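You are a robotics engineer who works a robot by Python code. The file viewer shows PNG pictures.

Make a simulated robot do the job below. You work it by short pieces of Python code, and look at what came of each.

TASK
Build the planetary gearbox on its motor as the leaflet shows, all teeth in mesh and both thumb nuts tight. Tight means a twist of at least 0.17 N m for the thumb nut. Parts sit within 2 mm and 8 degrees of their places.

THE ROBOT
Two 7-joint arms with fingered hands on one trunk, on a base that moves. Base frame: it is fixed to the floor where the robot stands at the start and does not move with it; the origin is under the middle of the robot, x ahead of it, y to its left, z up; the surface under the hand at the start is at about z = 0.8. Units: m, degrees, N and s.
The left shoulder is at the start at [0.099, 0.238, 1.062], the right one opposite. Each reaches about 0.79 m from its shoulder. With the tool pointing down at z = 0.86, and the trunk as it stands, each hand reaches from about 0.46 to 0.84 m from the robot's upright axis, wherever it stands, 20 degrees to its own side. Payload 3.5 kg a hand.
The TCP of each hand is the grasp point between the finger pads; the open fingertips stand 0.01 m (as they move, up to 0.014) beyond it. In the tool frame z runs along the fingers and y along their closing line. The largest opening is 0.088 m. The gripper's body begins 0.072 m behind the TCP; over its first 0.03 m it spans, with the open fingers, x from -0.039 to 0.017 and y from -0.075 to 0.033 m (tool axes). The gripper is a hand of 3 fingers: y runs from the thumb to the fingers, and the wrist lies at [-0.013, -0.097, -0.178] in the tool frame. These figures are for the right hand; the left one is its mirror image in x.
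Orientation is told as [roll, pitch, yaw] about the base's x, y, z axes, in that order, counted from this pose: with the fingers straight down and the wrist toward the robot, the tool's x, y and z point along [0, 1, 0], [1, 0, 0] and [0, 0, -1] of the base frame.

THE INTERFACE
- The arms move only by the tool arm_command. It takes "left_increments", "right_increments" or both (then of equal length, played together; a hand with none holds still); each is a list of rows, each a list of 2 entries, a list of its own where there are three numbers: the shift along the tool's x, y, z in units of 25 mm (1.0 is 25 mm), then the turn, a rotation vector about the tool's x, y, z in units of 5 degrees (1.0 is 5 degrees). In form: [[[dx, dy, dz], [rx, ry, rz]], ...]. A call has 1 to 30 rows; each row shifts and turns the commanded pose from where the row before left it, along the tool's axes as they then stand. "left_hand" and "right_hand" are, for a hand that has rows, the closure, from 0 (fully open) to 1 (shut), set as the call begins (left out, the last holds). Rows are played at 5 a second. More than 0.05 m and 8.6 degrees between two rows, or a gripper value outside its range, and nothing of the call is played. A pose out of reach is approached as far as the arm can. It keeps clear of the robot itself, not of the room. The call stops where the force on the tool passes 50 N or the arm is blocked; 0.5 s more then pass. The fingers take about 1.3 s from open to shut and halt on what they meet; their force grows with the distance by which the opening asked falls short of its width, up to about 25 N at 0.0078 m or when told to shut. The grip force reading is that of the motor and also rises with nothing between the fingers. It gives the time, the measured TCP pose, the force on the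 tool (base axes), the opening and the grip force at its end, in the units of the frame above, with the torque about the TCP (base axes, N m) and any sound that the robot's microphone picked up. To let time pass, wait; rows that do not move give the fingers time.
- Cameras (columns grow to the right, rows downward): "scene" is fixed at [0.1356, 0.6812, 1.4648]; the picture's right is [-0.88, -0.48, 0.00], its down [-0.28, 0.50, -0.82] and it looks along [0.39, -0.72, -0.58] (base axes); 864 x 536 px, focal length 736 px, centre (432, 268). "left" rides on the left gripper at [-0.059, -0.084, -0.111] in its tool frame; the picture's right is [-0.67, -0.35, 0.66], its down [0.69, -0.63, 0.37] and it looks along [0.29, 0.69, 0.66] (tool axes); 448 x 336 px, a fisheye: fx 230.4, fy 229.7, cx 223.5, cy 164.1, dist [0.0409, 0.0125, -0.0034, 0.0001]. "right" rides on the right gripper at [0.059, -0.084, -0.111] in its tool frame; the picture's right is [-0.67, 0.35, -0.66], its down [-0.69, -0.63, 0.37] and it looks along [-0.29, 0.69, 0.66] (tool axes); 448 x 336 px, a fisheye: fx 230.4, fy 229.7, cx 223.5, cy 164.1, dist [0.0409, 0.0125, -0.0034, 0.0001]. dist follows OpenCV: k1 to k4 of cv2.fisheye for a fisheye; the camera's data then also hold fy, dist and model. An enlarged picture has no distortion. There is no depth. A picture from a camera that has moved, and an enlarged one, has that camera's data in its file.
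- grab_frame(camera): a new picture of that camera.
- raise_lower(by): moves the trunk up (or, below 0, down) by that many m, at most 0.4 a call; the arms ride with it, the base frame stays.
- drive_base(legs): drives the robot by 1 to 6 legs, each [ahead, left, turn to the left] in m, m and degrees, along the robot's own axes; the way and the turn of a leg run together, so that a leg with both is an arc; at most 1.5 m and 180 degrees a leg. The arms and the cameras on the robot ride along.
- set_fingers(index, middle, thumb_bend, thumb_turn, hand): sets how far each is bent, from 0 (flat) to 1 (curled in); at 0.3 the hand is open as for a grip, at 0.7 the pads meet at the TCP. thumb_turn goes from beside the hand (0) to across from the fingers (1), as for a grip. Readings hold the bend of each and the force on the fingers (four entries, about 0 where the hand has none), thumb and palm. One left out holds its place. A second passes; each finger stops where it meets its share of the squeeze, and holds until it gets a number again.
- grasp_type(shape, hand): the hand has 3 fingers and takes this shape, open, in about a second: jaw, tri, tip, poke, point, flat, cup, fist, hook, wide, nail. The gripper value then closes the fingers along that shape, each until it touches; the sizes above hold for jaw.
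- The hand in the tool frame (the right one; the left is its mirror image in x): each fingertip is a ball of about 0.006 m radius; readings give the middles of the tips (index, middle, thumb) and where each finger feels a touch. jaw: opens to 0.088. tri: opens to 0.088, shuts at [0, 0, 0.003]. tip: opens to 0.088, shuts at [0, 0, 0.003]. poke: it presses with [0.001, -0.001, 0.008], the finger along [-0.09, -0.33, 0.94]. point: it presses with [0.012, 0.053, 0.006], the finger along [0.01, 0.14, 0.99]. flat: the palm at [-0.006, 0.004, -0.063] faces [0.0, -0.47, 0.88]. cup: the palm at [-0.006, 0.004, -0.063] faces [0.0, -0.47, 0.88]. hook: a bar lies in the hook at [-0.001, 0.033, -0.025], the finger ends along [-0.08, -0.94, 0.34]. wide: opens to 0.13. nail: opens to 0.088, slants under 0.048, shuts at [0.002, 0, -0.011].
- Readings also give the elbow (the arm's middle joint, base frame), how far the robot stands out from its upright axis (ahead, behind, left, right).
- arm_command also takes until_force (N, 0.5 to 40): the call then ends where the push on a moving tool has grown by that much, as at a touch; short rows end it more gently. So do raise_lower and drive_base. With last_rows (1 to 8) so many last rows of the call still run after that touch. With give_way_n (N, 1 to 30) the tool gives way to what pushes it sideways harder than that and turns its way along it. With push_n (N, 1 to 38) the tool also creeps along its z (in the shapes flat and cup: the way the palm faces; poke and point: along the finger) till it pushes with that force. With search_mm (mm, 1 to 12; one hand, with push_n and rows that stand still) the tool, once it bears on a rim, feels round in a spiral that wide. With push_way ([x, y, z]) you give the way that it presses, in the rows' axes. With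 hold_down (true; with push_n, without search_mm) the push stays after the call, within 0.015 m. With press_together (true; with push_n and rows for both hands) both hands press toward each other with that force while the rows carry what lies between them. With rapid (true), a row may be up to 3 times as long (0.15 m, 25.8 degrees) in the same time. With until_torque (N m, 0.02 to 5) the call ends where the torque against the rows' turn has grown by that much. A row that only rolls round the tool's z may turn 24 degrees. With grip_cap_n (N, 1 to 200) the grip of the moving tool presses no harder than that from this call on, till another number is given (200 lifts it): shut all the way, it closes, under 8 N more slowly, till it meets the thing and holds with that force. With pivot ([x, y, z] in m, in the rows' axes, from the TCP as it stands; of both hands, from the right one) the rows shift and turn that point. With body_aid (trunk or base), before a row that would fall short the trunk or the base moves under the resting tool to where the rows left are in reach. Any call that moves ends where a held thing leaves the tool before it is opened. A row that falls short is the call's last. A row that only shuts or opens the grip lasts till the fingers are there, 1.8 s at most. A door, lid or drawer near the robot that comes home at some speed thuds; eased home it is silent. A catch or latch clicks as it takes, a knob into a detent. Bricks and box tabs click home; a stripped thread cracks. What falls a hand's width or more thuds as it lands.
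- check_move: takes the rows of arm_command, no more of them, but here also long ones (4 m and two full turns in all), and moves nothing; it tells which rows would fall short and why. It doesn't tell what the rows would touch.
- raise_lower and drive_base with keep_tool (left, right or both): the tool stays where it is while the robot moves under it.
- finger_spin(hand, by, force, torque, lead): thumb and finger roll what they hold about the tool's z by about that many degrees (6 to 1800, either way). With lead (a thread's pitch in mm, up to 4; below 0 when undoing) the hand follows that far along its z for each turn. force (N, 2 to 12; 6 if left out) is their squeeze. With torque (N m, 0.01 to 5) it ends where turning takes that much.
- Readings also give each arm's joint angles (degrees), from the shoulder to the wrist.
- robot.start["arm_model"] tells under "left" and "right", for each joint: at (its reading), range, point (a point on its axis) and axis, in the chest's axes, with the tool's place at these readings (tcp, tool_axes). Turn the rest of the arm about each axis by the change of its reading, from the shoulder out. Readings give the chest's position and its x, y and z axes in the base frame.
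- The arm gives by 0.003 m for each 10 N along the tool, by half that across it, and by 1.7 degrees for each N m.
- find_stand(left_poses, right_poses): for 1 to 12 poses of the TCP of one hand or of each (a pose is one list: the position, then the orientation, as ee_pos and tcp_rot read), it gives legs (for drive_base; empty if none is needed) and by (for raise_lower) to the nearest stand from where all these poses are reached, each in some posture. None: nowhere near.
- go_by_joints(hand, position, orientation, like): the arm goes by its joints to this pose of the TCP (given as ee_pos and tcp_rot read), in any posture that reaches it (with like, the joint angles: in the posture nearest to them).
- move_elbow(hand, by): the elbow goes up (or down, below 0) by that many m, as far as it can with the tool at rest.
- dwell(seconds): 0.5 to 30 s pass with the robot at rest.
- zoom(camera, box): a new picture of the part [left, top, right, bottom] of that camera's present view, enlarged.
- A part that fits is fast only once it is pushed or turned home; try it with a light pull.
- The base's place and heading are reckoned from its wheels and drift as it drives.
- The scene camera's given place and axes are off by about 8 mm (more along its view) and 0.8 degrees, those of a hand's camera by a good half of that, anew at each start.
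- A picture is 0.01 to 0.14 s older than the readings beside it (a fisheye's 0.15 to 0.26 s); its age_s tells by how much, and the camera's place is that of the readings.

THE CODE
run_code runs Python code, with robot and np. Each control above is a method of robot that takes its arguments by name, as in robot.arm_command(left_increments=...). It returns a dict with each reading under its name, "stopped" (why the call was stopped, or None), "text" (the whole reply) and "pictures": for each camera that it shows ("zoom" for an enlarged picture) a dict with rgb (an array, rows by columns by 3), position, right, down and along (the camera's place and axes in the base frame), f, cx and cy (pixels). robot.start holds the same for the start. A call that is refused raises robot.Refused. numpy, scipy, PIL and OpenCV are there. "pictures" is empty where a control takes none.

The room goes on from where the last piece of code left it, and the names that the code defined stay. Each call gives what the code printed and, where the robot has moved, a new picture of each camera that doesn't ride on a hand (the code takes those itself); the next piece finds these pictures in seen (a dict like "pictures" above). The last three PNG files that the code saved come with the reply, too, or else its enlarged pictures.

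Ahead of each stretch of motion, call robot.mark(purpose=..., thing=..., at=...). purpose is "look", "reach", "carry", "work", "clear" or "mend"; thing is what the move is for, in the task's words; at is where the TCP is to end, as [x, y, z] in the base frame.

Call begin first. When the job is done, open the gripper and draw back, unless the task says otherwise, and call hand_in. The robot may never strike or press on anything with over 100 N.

Request:
begin()

```text
The code runs in /workdir/runs/start0.
time_s: 0.0
left_ee_pos: [0.3959, 0.3139, 1.0842]
left_tcp_rot: [0.0, 0.0, 0.0]
left_ft_force: [0.2, 0.1, -0.1]
left_moment: [-0.02, -0.02, 0.02]
left_width: 0.0879
left_finger_force: 0.0
left_shape: jaw
left_bend: [0.3, 0.3, 0.3, 0.97]
left_finger forces: [0.0, 0.0, 0.0, 0.0, 0.0, 0.1]
left_fingertips: [[-0.0047, 0.0487, 0.0021], [0.0089, 0.0499, 0.0033], [0.0003, -0.0496, 0.0012]]
left_joint angles: [54.6, 139.9, -17.9, 131.5, 136.0, -62.6, 54.6]
left_elbow: [0.0348, 0.4511, 1.2645]
right_ee_pos: [0.4512, -0.0945, 1.1513]
right_tcp_rot: [0.0, 0.1, 0.0]
right_ft_force: [-0.2, 1.5, 1.0]
right_moment: [0.01, 0.04, 0.0]
right_width: 0.0874
right_finger_force: 0.0
right_shape: jaw
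right_bend: [0.3, 0.3, 0.3, 0.97]
right_finger forces: [0.0, 0.1, 0.1, 0.1, 0.0, 0.0]
right_fingertips: [[0.0055, 0.049, 0.0022], [-0.0093, 0.05, 0.003], [0.0002, -0.0496, 0.0006]]
right_joint angles: [138.5, 66.5, -75.3, 113.9, -119.7, 112.4, -138.1]
right_elbow: [0.2939, -0.383, 1.2731]
trunk travel left (down, up): [-0.15, 0.305]
robot x, y, heading: [0.001, 0.0, -0.1]
stands out: [0.514, 0.234, 0.529, 0.439]
chest position: [0.0464, 0.0007, 1.0679]
chest axes: [[0.9696, -0.0002, -0.2445], [0.0, 1.0, -0.0006], [0.2445, 0.0006, 0.9696]]
at 0 s; pictures: scene
```

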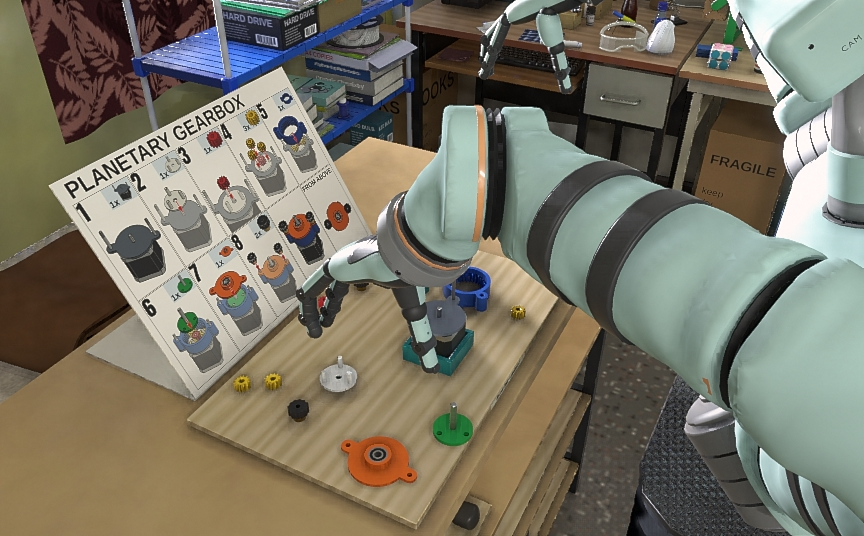

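```python
from PIL import Image
import os
def save(p,name,scale=1):
    im=Image.fromarray(p['rgb'])
    if scale!=1: im=im.resize((int(im.width*scale),int(im.height*scale)),Image.LANCZOS)
    im.save(name)
z=robot.zoom(camera='scene',box=[40,60,380,400]); save(z['pictures']['zoom'],'a.png')
print({k:v for k,v in z['pictures']['zoom'].items() if k!='rgb'}, z['pictures']['zoom']['rgb'].shape)
l=robot.grab_frame(camera='left'); save(l['pictures']['left'],'b.png',2)
r=robot.grab_frame(camera='right'); save(r['pictures']['right'],'c.png',2)
print({k:v for k,v in l['pictures']['left'].items() if k!='rgb'})
print(robot.start['arm_model'])
print(robot.start.keys())
```

```text
{'position': array([0.1356, 0.6812, 1.4648]), 'right': array([-0.8774, -0.4798,  0.    ]), 'down': array([-0.2761,  0.5049, -0.8178]), 'along': array([ 0.3924, -0.7175, -0.5755]), 'f': 1160.8, 'cx': 681.0, 'cy': 327.9, 'age_s': 0.043} (536, 864, 3)
{'position': array([0.3117, 0.2549, 1.1938]), 'right': array([-0.3487, -0.6711, -0.6543]), 'down': array([-0.6302,  0.6846, -0.3663]), 'along': array([ 0.6938,  0.2847, -0.6616]), 'f': 230.4, 'cx': 223.5, 'cy': 164.1, 'fy': 229.7, 'dist': array([ 0.0409,  0.0125, -0.0034,  0.0001]), 'model': 'fisheye', 'age_s': 0.226}
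{'left': {'at': [54.58, 139.9, -17.91, 131.45, 136.01, -62.63, 54.58], 'range': [[-66.0, 170.0], [-23.0, 147.0], [-147.0, 147.0], [2.0, 144.0], [-164.0, 164.0], [-164.0, 164.0], [-172.0, 172.0]], 'point': [[0.0367, 0.1723, 0.0007], [0.0529, 0.2372, 0.0088], [0.013, 0.3015, 0.0583], [-0.0582, 0.4505, 0.1923], [0.0256, 0.4206, 0.2279], [0.1933, 0.3253, 0.252], [0.2362, 0.3253, 0.2176]], 'axis': [[0.001, -0.9552, -0.2961], [0.5774, -0.2412, 0.78], [0.4421, -0.7108, -0.5471], [0.4756, 0.7029, -0.5289], [-0.8626, 0.4903, -0.1241], [-0.8313, -0.5026, -0.2374], [-0.78, -0.0007, 0.6258]], 'slides': [False, False, False, False, False, False, False], 'tcp': [0.331, 0.3127, 0.1036], 'tool_axes': [[-0.0008, 1.0, 0.0], [0.9692, 0.0008, 0.2463], [0.2463, 0.0002, -0.9692]]}, 'right': {'at': [138.47, 66.5, -75.33, 113.94, -119.69, 112.39, -138.12], 'range': [[-66.0, 170.0], [-23.0, 147.0], [-147.0, 147.0], [2.0, 144.0], [-164.0, 164.0], [-164.0, 164.0], [-172.0, 172.0]], 'point': [[0.0368, -0.1737, 0.0005], [0.0499, -0.2308, 0.0338], [0.0888, -0.2833, 0.0962], [0.188, -0.3821, 0.2564], [0.2115, -0.2983, 0.2966], [0.23, -0.1078, 0.331], [0.2729, -0.1078, 0.2965]], 'axis': [[-0.0007, -0.9555, 0.2949], [0.7504, -0.1954, -0.6314], [0.4304, -0.5806, 0.6912], [-0.853, -0.0112, 0.5218], [0.0952, 0.9797, 0.1765], [0.0275, 0.6454, -0.7633], [0.7796, 0.001, -0.6263]], 'slides': [False, False, False, False, False, False, False], 'tcp': [0.3676, -0.0949, 0.1824], 'tool_axes': [[-0.0005, 1.0, 0.0009], [0.9694, 0.0003, 0.2456], [0.2456, 0.0011, -0.9694]]}}
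dict_keys(['stopped', 'text', 'time_s', 'left_ee_pos', 'left_tcp_rot', 'left_ft_force', 'left_moment', 'left_width', 'left_finger_force', 'left_shape', 'left_bend', 'left_finger forces', 'left_fingertips', 'left_joint angles', 'left_elbow', 'right_ee_pos', 'right_tcp_rot', 'right_ft_force', 'right_moment', 'right_width', 'right_finger_force', 'right_shape', 'right_bend', 'right_finger forces', 'right_fingertips', 'right_joint angles', 'right_elbow', 'trunk travel left (down, up)', 'robot x, y, heading', 'stands out', 'chest position', 'chest axes', 'pictures', 'arm_model'])
at 0 s; pictures: a.png, b.png, c.png
```

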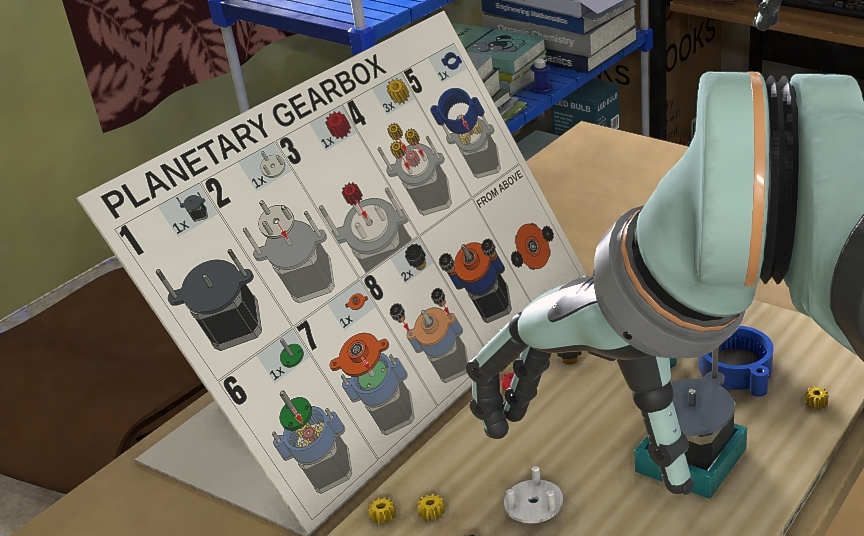

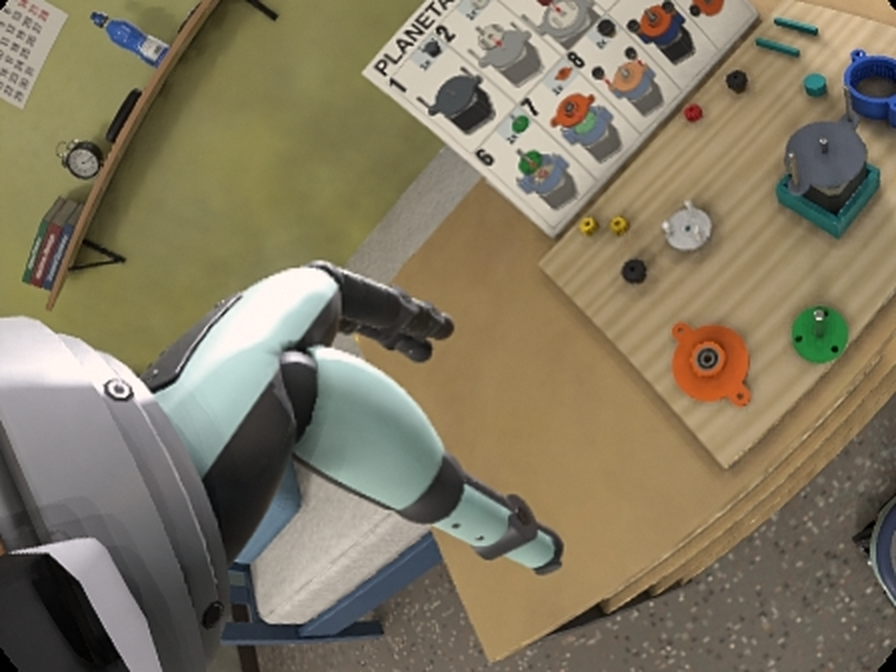

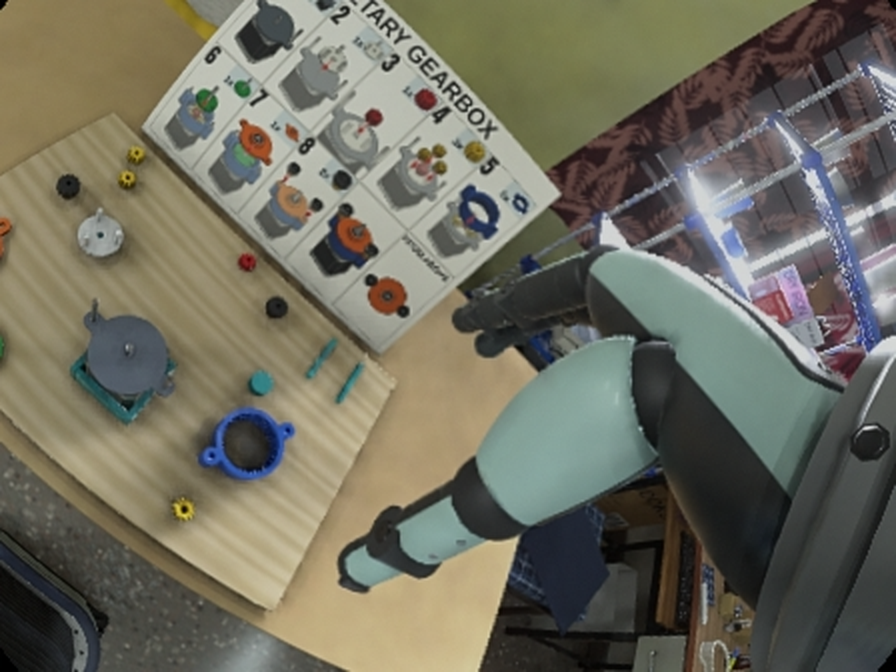

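```python
def zm(cam,box,name=None):
    z=robot.zoom(camera=cam,box=list(box))['pictures']['zoom']
    if name: save(z,name)
    return z
zm('scene',[70,140,230,290],'a.png')
zm('scene',[190,80,340,230],'b.png')
zm('scene',[140,230,300,380],'c.png')
```

```text
at 0 s; pictures: a.png, b.png, c.png
```

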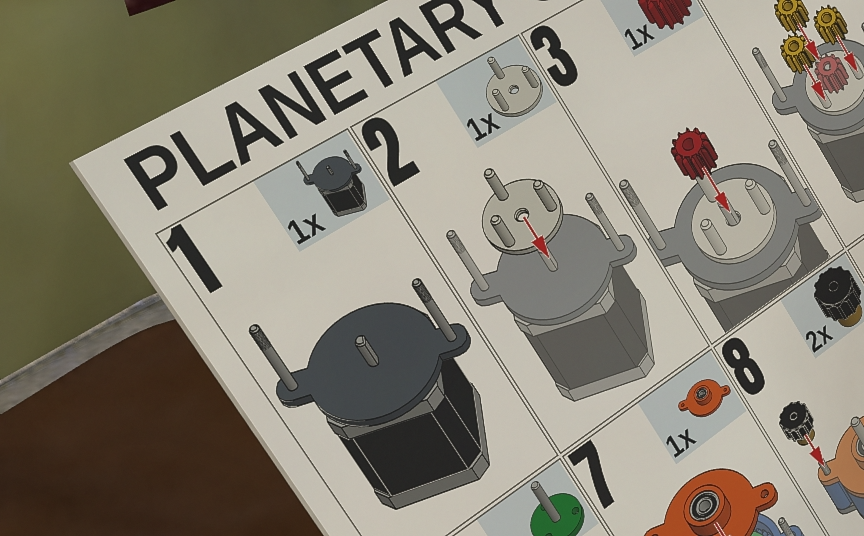

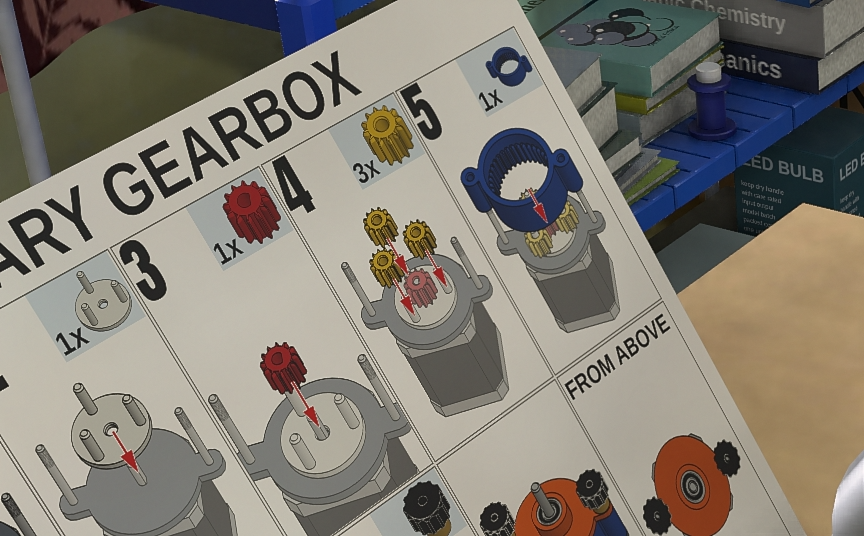

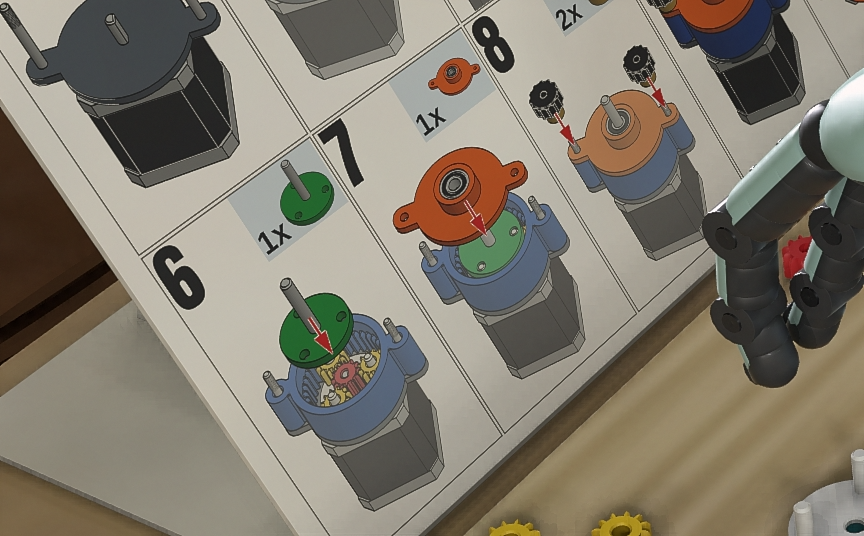

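```python
zm('scene',[240,180,370,300],'a.png')
zm('right',[110,0,280,130],'b.png')
zm('right',[70,30,220,180],'c.png')
```

```text
at 0 s; pictures: a.png, b.png, c.png
```

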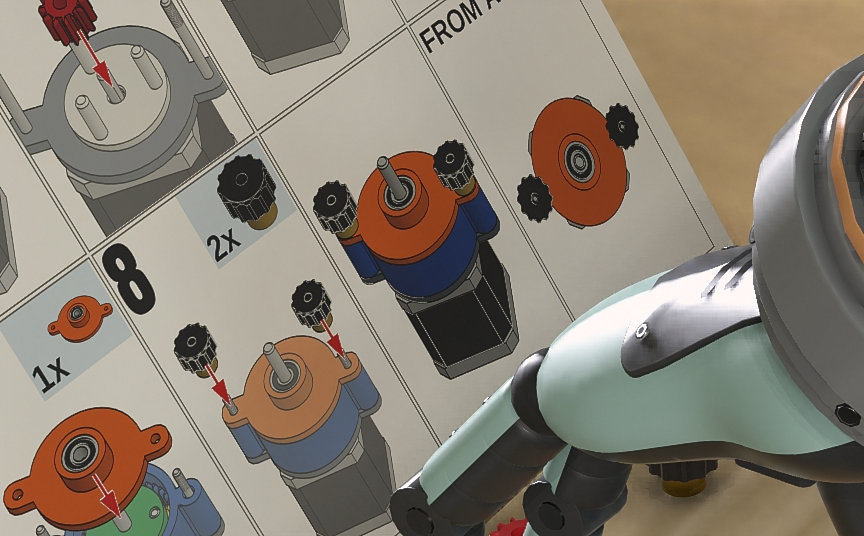

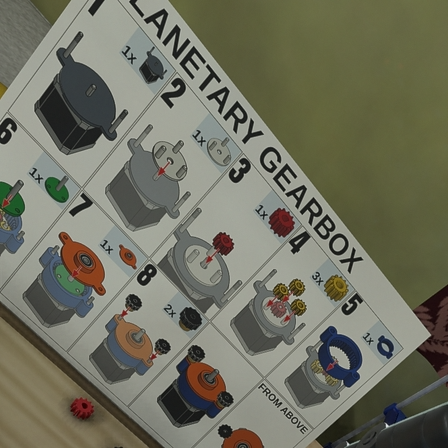

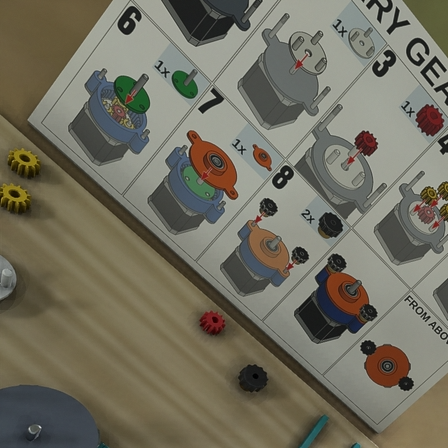

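```python
zm('scene',[220,335,364,425],'a.png')
zm('scene',[335,395,479,495],'b.png')
zm('scene',[395,260,539,380],'c.png')
```

```text
at 0 s; pictures: a.png, b.png, c.png
```

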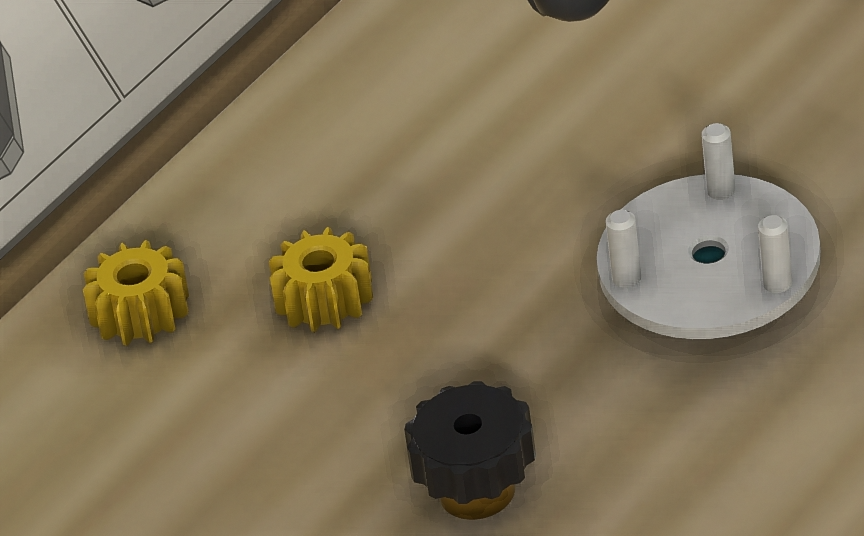

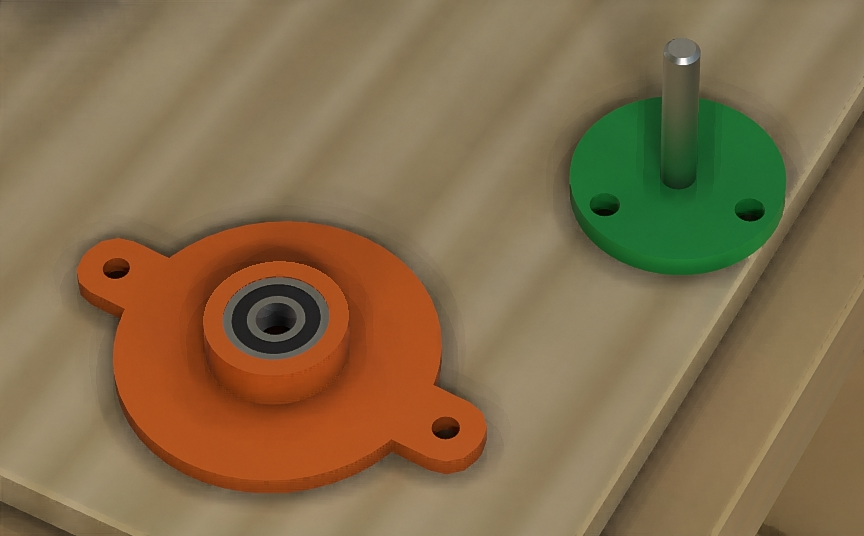

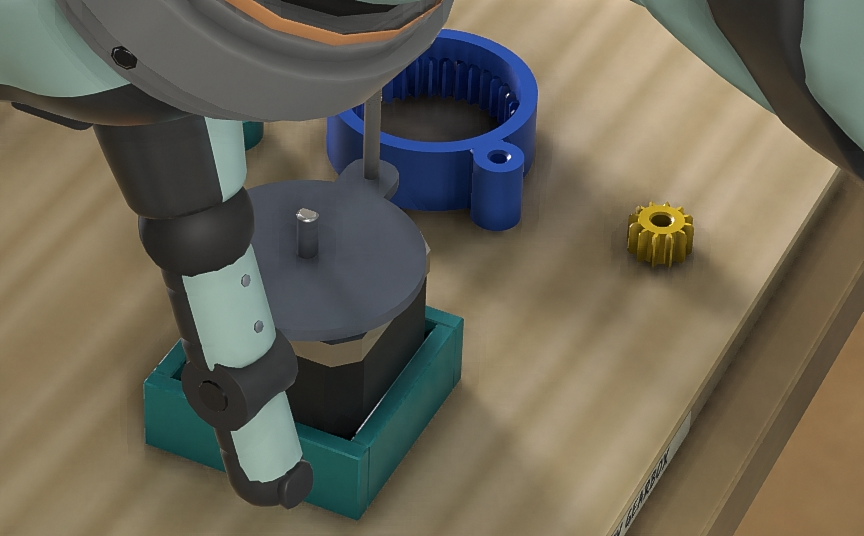

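```python
def zms(cam,c,half,name=None,scale=2):
    z=robot.zoom(camera=cam,box=[c[0]-half,c[1]-half,c[0]+half,c[1]+half])['pictures']['zoom']
    if name: save(z,name,scale)
    return z
z=zms('right',(62,180),37,'a.png')
print({k:v for k,v in z.items() if k!='rgb'},z['rgb'].shape)
z=zms('right',(145,200),45,'b.png')
z=zms('right',(130,142),25,'c.png')
```

```text
{'position': array([ 0.3661, -0.0375,  1.2625]), 'right': array([ 0.3515, -0.6685,  0.6553]), 'down': array([-0.6293, -0.687 , -0.3633]), 'along': array([ 0.6931, -0.2847, -0.6622]), 'f': 840.7, 'cx': 945.4, 'cy': 147.1, 'age_s': 0.199} (448, 448, 3)
at 0 s; pictures: a.png, b.png, c.png
```

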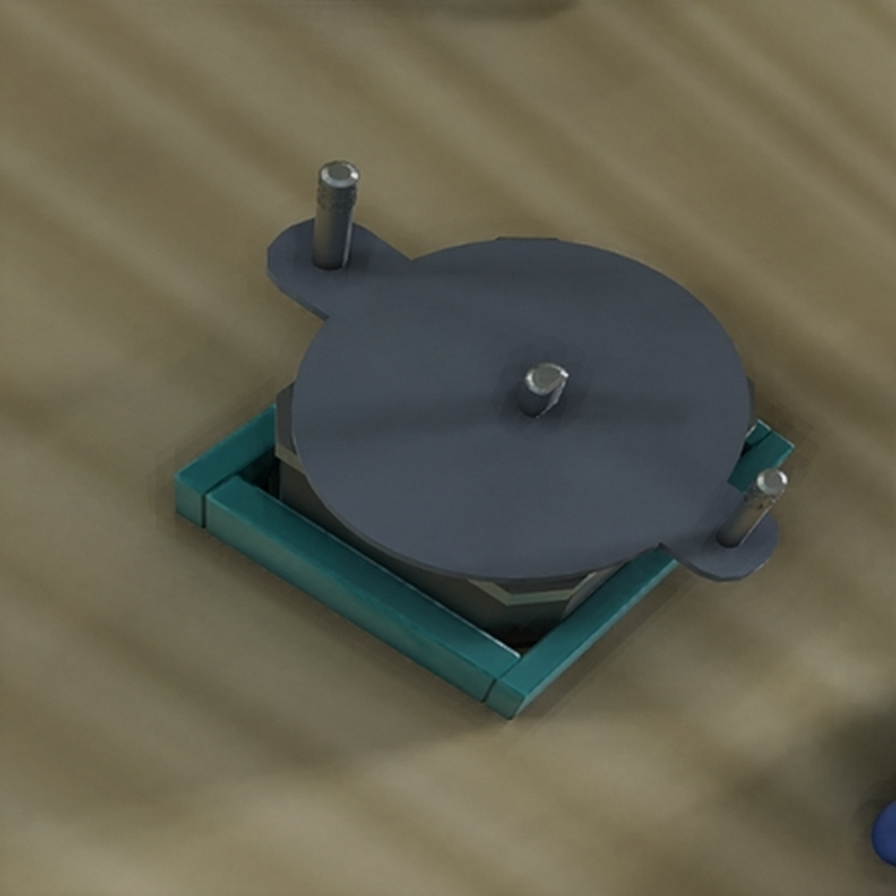

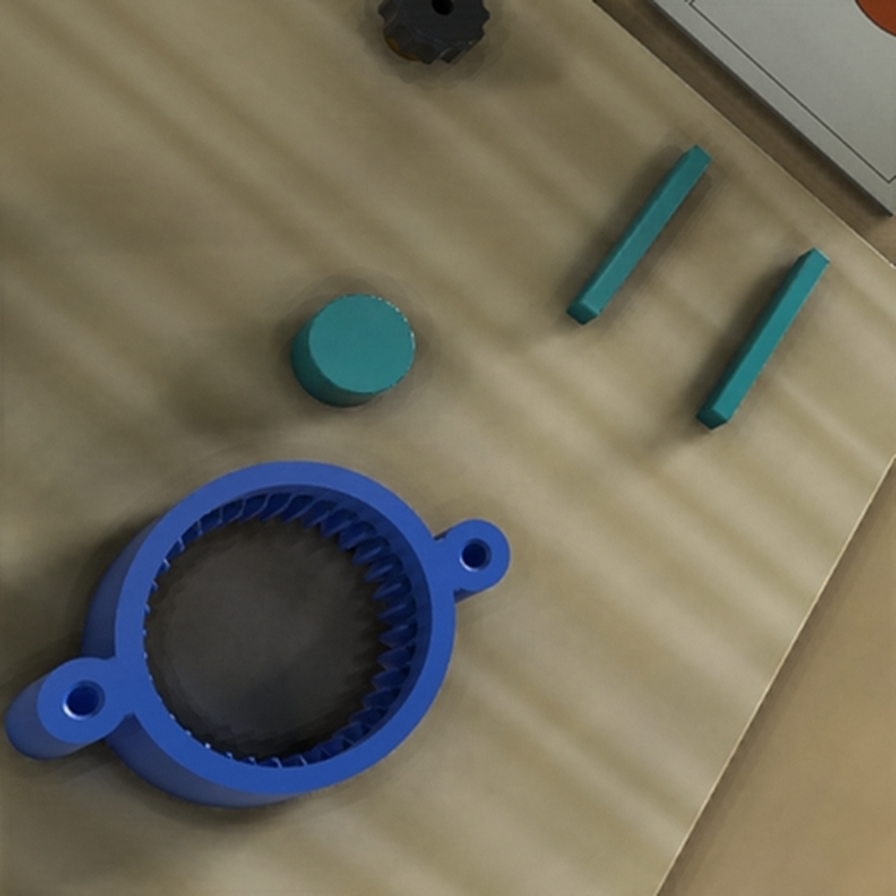

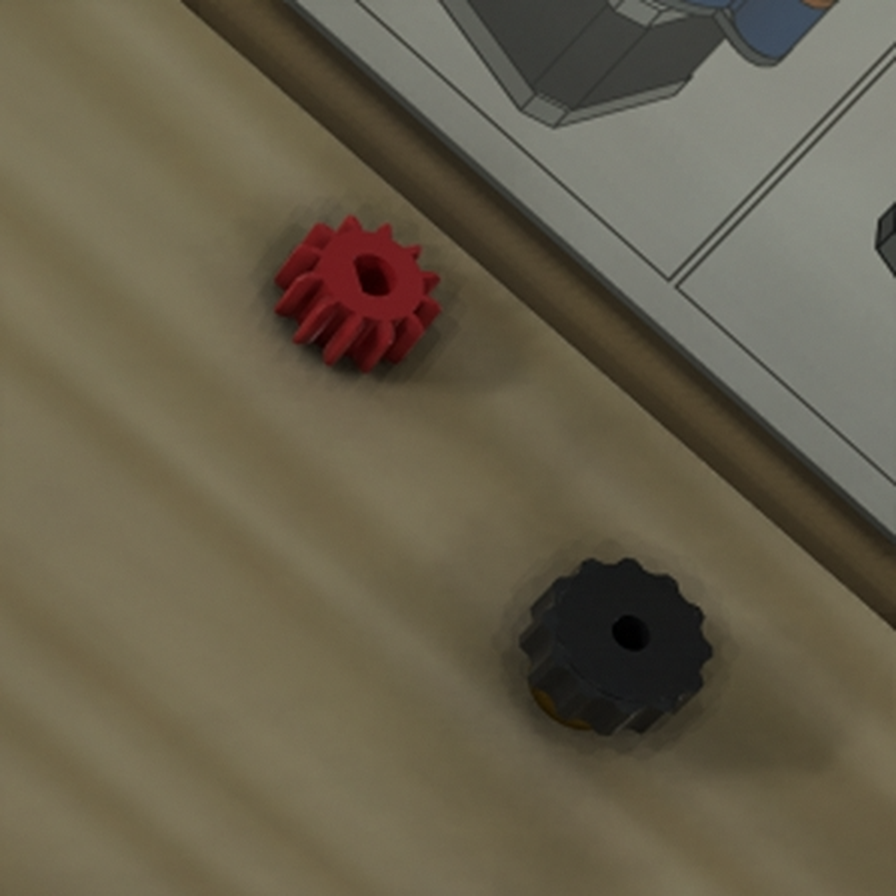

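```python
import cv2, pickle, json
from scipy.spatial.transform import Rotation as Rot
from scipy.optimize import least_squares
np.set_printoptions(precision=4,suppress=True,linewidth=160)
R0=np.array([[0,1,0],[1,0,0],[0,0,-1.]]).T  # columns: tool axes
def rotm(rpy): return Rot.from_euler('xyz',rpy,degrees=True).as_matrix()@R0
def rpy_of(R): return Rot.from_matrix(R@R0.T).as_euler('xyz',degrees=True)
S=dict(robot.start)
CORR={'scene':np.zeros(6),'left':np.zeros(6),'right':np.zeros(6)}  # in camera axes: shift(m), rotvec(rad)
LIB={}
def campose(p,corr=None):
    R=np.array([p['right'],p['down'],p['along']]).T
    U,_,Vt=np.linalg.svd(R);R=U@Vt
    c=CORR[p['cam']] if corr is None else corr
    return np.array(p['position'])+R@c[:3], R@Rot.from_rotvec(c[3:]).as_matrix()
def proj(p,X,corr=None):
    C,R=campose(p,corr); Y=(np.atleast_2d(X)-C)@R
    if p.get('model')=='fisheye':
        r=np.hypot(Y[:,0],Y[:,1]); th=np.arctan2(r,Y[:,2]); k=p['dist']
        td=th*(1+k[0]*th**2+k[1]*th**4+k[2]*th**6+k[3]*th**8)
        uv=np.c_[p['f']*td*Y[:,0]/r+p['cx'],p['fy']*td*Y[:,1]/r+p['cy']]
    else: uv=np.c_[p['f']*Y[:,0]/Y[:,2]+p['cx'],p['f']*Y[:,1]/Y[:,2]+p['cy']]
    return uv if np.ndim(X)>1 else uv[0]
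def ray(p,uv,corr=None):
    C,R=campose(p,corr)
    if p.get('model')=='fisheye':
        x=(uv[0]-p['cx'])/p['f'];y=(uv[1]-p['cy'])/p['fy'];td=np.hypot(x,y);th=td;k=p['dist']
        for _ in range(20): th=td/(1+k[0]*th**2+k[1]*th**4+k[2]*th**6+k[3]*th**8)
        d=np.array([np.sin(th)*x/td,np.sin(th)*y/td,np.cos(th)])
    else: d=np.array([(uv[0]-p['cx'])/p['f'],(uv[1]-p['cy'])/p['f'],1])
    d=R@d; return C,d/np.linalg.norm(d)
def onz(p,uv,z):
    C,d=ray(p,uv); return C+d*(z-C[2])/d[2]
def tri(obs):
    A=np.zeros((3,3));b=np.zeros(3)
    for p,uv in obs:
        C,d=ray(p,uv);M=np.eye(3)-np.outer(d,d);A+=M;b+=M@C
    X=np.linalg.solve(A,b)
    return X,[float(np.linalg.norm(np.cross(X-ray(p,uv)[0],ray(p,uv)[1]))) for p,uv in obs]
FULL={}
def grab(cam):
    p=dict(robot.grab_frame(camera=cam)['pictures'][cam]);p['cam']=cam;FULL[cam]=p;return p
def zbox(cam,box,key=None):
    p=dict(robot.zoom(camera=cam,box=[float(b) for b in box])['pictures']['zoom']);p['cam']=cam
    if key: LIB[key]=p
    return p
for c in ['scene','left','right']: LIB['full0'+c]=grab(c)
def zat(cam,X,half=None,key=None):
    p=FULL[cam];u,v=proj(p,np.array(X,float))
    if cam=='scene':
        h=half or 72; hv=h*536/864
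    else: h=hv=half or 37
    H,W=p['rgb'].shape[:2]
    u=np.clip(u,h,W-h);v=np.clip(v,hv,H-hv)
    return zbox(cam,[u-h,v-hv,u+h,v+hv],key)
# rough triangulation
fs,fl,fr=FULL['scene'],FULL['left'],FULL['right']
pts={'carrier':((338,377),(344,114.5),(50.5,118)),'y1':((242,380.5),(294,112),(68.5,77)),'y2':((273,378.5),(309.5,112),(64,89)),'nutA':((298,405.5),(317,135.5),(34,92.5)),'shaft':((446.3,295.8),(412,71.5),(64.5,174))}
for k,(a,b,c) in pts.items():
    print(k,tri([(fs,a),(fl,b),(fr,c)]),tri([(fl,b),(fr,c)])[0])
```

```text
carrier (array([0.5624, 0.1484, 0.8235]), [0.002139258740863162, 0.0030336630763200144, 0.0014012134469537799]) [0.5659 0.1498 0.8173]
y1 (array([0.6626, 0.2094, 0.8218]), [0.0021908205967894135, 0.0032348404946765845, 0.0011817456946768572]) [0.6656 0.211  0.8167]
y2 (array([0.6317, 0.1879, 0.8218]), [0.0019298999026316755, 0.0034295413332554136, 0.0018025918098349347]) [0.6348 0.1894 0.8165]
nutA (array([0.5706, 0.2151, 0.8286]), [0.0021916038088354507, 0.00273803290738202, 0.00088447540914739]) [0.5724 0.2166 0.8237]
shaft (array([0.4793, 0.0324, 0.8949]), [0.01192666153435952, 0.014229337479344274, 0.004459169518491653]) [0.49   0.0332 0.8713]
at 0 s; pictures: none, as the robot has not moved
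```

```python
from PIL import ImageDraw
def mont(ims,name,cols=3,size=None):
    ims=[Image.fromarray(i['rgb']) if isinstance(i,dict) else (Image.fromarray(i) if isinstance(i,np.ndarray) else i) for i in ims]
    if size: ims=[i.resize((size,int(i.height*size/i.width)),Image.LANCZOS) for i in ims]
    w=max(i.width for i in ims);h=max(i.height for i in ims);rows=(len(ims)+cols-1)//cols
    M=Image.new('RGB',(w*min(cols,len(ims)),h*rows))
    for k,i in enumerate(ims): M.paste(i,((k%cols)*w,(k//cols)*h))
    M.save(name)
P={'carrier':[0.5645,0.149,0.82],'y1':[0.664,0.210,0.819],'y2':[0.633,0.1886,0.819],'nutA':[0.5715,0.216,0.825],'motor':[0.49,0.033,0.86]}
P['sun']=tri([(fl,(346.5,56)),(fr,(123.7,130.7))])[0]
P['nutB']=tri([(fl,(368.5,40)),(fr,(138.3,153.3))])[0]
P['ring']=onz(fr,(124.5,221),0.83)
P['y3']=tri([(fs,(518,311)),(fr,(91.5,254))])[0]
P['green']=tri([(fs,(453,428)),(fl,(410,167))])[0]
P['lid']=tri([(fs,(378,454)),(fl,(353.5,179))])[0]
for k in P: print(k,np.round(P[k],4))
for k in P:
    for c in ['scene','left','right']:
        u,v=proj(FULL[c],np.array(P[k]));H,W=FULL[c]['rgb'].shape[:2]
        if 0<u<W and 0<v<H: zat(c,P[k],key=f'0{c[0]}_{k}')
print(list(LIB))
mont([LIB['0l_'+k] for k in ['carrier','y2','motor','sun','green','lid']],'a.png')
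mont([LIB['0r_'+k] for k in ['carrier','y2','motor','sun','ring','y3']],'b.png')
```

```text
carrier [0.5645 0.149  0.82  ]
y1 [0.664 0.21  0.819]
y2 [0.633  0.1886 0.819 ]
nutA [0.5715 0.216  0.825 ]
motor [0.49  0.033 0.86 ]
sun [0.6783 0.027  0.8087]
nutB [ 0.6588 -0.0345  0.814 ]
ring [ 0.5136 -0.102   0.83  ]
y3 [ 0.4235 -0.0918  0.8169]
green [0.4038 0.1465 0.8162]
lid [0.4552 0.2261 0.8236]
['full0scene', 'full0left', 'full0right', '0s_carrier', '0l_carrier', '0r_carrier', '0s_y1', '0l_y1', '0r_y1', '0s_y2', '0l_y2', '0r_y2', '0s_nutA', '0l_nutA', '0r_nutA', '0s_motor', '0l_motor', '0r_motor', '0s_sun', '0l_sun', '0r_sun', '0s_nutB', '0l_nutB', '0r_nutB', '0s_ring', '0l_ring', '0r_ring', '0s_y3', '0r_y3', '0s_green', '0l_green', '0s_lid', '0l_lid']
at 0 s; pictures: a.png, b.png
```

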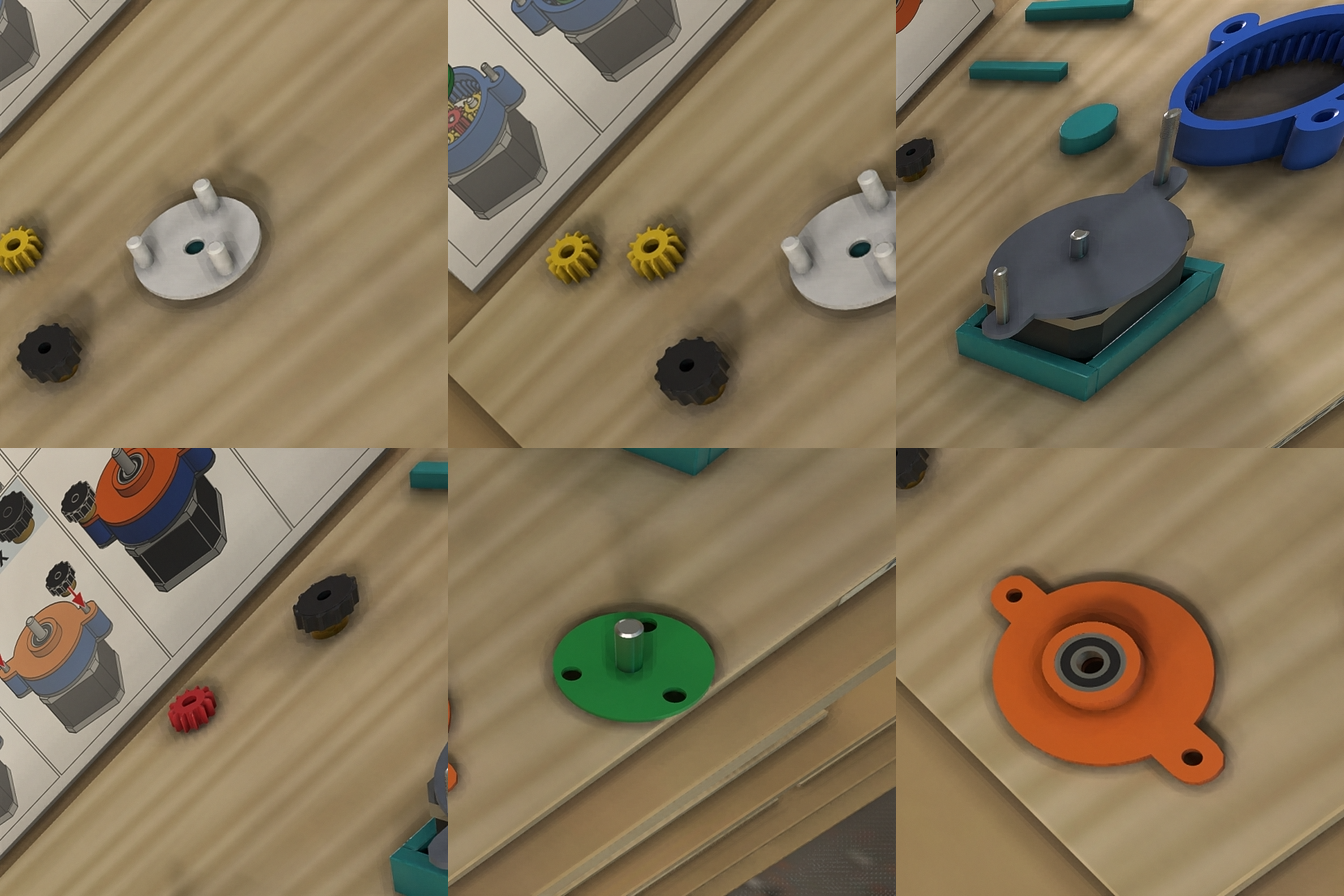

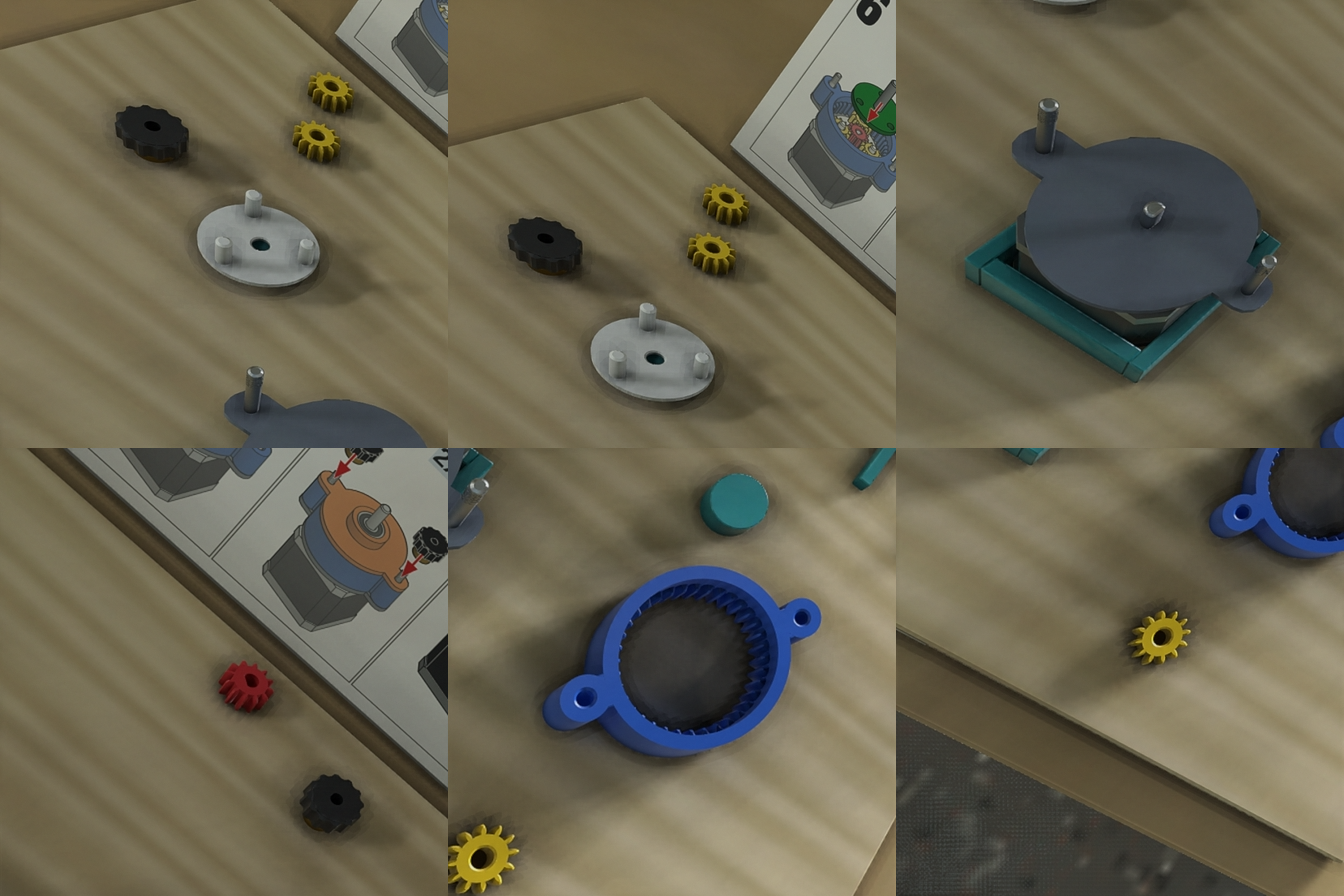

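```python
def crop(p,c,half,out=440,marks=None,step=None,label=None,gamma=None,lines=None):
    u0,v0=int(round(c[0]-half)),int(round(c[1]-half));n=2*half;s=out/n
    rgb=p['rgb']
    if gamma: rgb=(255*(rgb/255.)**gamma).astype(np.uint8)
    im=Image.fromarray(rgb).crop((u0,v0,u0+n,v0+n)).resize((out,out),Image.BICUBIC)
    d=ImageDraw.Draw(im);step=step or (10 if n<=130 else 20 if n<=260 else 50)
    for u in range((u0//step+1)*step,u0+n,step):
        x=(u-u0)*s;d.line([x,0,x,6],fill='white');d.text((x-8,7),str(u),fill='white')
    for v in range((v0//step+1)*step,v0+n,step):
        y=(v-v0)*s;d.line([0,y,6,y],fill='white');d.text((8,y-5),str(v),fill='white')
    for m in (marks if marks is not None else []):
        x,y=(m[0]-u0)*s,(m[1]-v0)*s;d.ellipse([x-1.2,y-1.2,x+1.2,y+1.2],fill=(0,255,255))
    for L in (lines or []):
        d.line([((m[0]-u0)*s,(m[1]-v0)*s) for m in L],fill=(255,0,255),width=1)
    if label: d.text((out-110,out-12),label,fill='yellow')
    return im
def cr(key,X,half,**k): 
    p=LIB[key];return crop(p,proj(p,np.array(X,float)),half,label=key,**k)
mont([cr('0s_carrier',P['carrier'],130),cr('0l_carrier',P['carrier'],80),cr('0r_carrier',P['carrier'],80),
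      cr('0s_y2',[0.648,0.2,0.819],180),cr('0l_y2',[0.648,0.2,0.819],80),cr('0r_y2',[0.648,0.2,0.819],80)],'a.png')
for k in ['0s_carrier','0l_carrier','0r_carrier','0s_y2','0l_y2','0r_y2']: print(k,LIB[k]['f'])
```

```text
0s_carrier 4417.9
0l_carrier 980.2
0r_carrier 728.2
0s_y2 4417.9
0l_y2 1130.1
0r_y2 736.0
at 0 s; pictures: a.png
```

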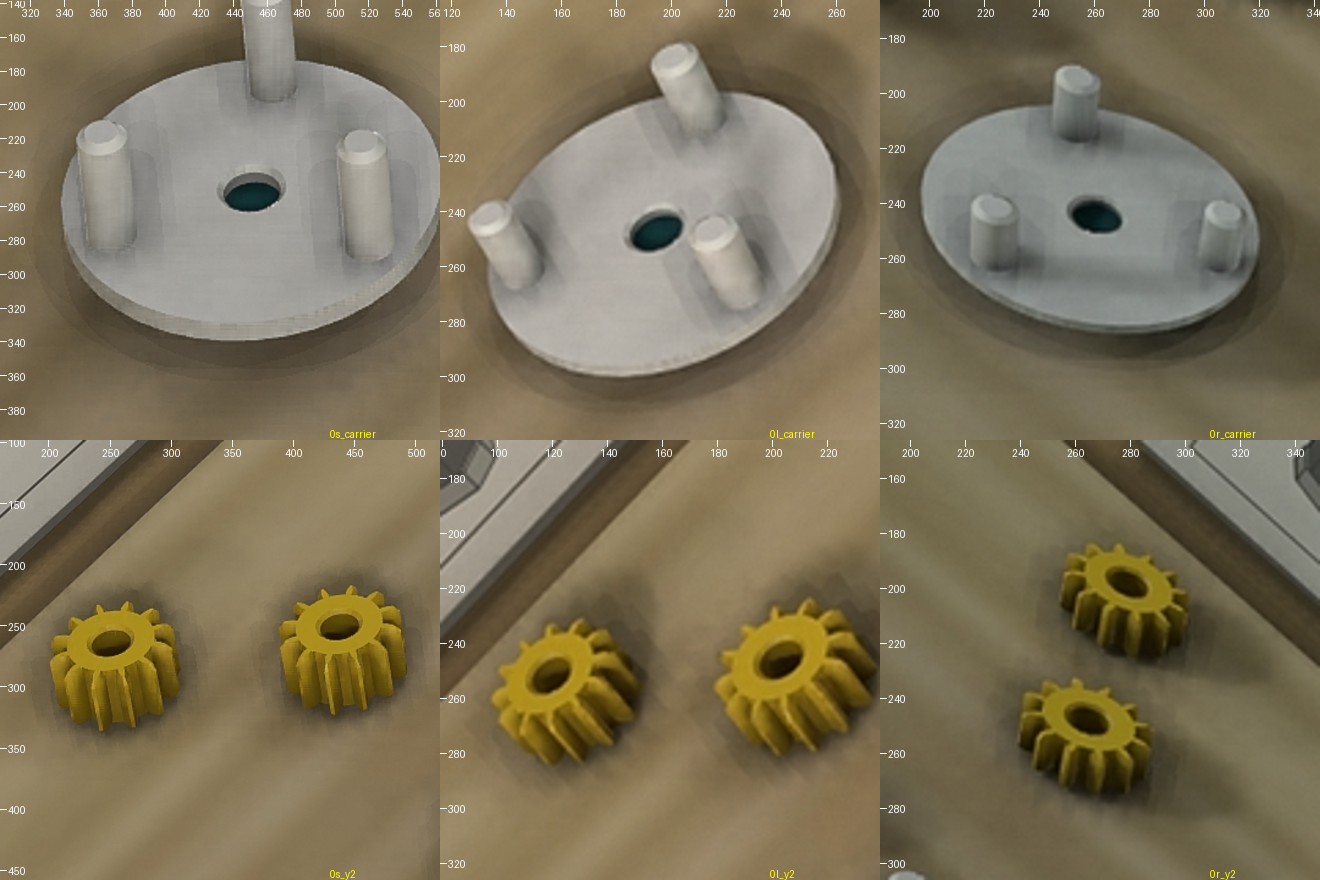

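```python
TILES={}
def tile(p,c=None,half=None,out=448,gamma=None,pts=None,curves=None):
    H,W=p['rgb'].shape[:2]
    if c is None: c=(W/2,H/2)
    if half is None: half=min(H,W)//2
    half=int(half)
    u0,v0=int(round(c[0]-half)),int(round(c[1]-half));n=2*half;s=out/n
    rgb=p['rgb']
    if gamma: rgb=(255*(rgb/255.)**gamma).astype(np.uint8)
    im=Image.fromarray(rgb).crop((u0,v0,u0+n,v0+n)).resize((out,out),Image.BICUBIC)
    d=ImageDraw.Draw(im)
    for X in (pts if pts is not None else []):
        m=proj(p,np.array(X,float));x,y=(m[0]-u0)*s,(m[1]-v0)*s;d.ellipse([x-1.5,y-1.5,x+1.5,y+1.5],fill=(0,255,255))
    for L in (curves or []):
        for m in proj(p,np.array(L,float)):
            x,y=(m[0]-u0)*s,(m[1]-v0)*s;d.ellipse([x-.6,y-.6,x+.6,y+.6],fill=(255,0,255))
    return dict(p=p,u0=u0,v0=v0,s=s,im=im)
def show(tiles,name='a.png',cols=3):
    TILES[name]=(tiles,cols,tiles[0]['im'].width);mont([t['im'] for t in tiles],name,cols)
def pk(x,y,name='a.png'):
    tiles,cols,w=TILES[name];t=tiles[int(y//w)*cols+int(x//w)]
    return t['p'],np.array([t['u0']+(x%w)/t['s'],t['v0']+(y%w)/t['s']])
def shot(cam,X,r):
    p=FULL[cam];X=np.array(X,float);C,R=campose(p);d=np.linalg.norm(X-C)
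    h=max(p['f']*r/d,8)
    if cam=='scene': h=max(h*864/536,72)
    return zat(cam,X,h)
def tl(p,X,r,**k):
    X=np.array(X,float);C,R=campose(p);zc=(X-C)@R[:,2]
    return tile(p,proj(p,X),max(8,p['f']*r/zc),**k)
def view(cam,X,r,**k): return tl(shot(cam,X,r),X,r,**k)
def circ(c,r,n=72,a0=0,a1=360,R=None):
    a=np.radians(np.linspace(a0,a1,n,endpoint=False));L=np.c_[r*np.cos(a),r*np.sin(a),0*a]
    return np.array(c)+(L if R is None else L@R.T)
cams=['scene','left','right']
show([view(c,[0.5645,0.149,0.827],0.03) for c in cams]+[view(c,[0.648,0.2,0.819],0.032) for c in cams],'a.png')
show([view(c,[0.49,0.033,0.875],0.06) for c in cams]+[view(c,P['nutA'],0.02,gamma=0.6) for c in cams],'b.png')
show([view(c,P['ring'],0.06) for c in cams]+[view('scene',P['lid'],0.06),view('left',P['lid'],0.06),view('scene',P['y3'],0.02)],'c.png')
```

```text
at 0 s; pictures: a.png, b.png, c.png
```

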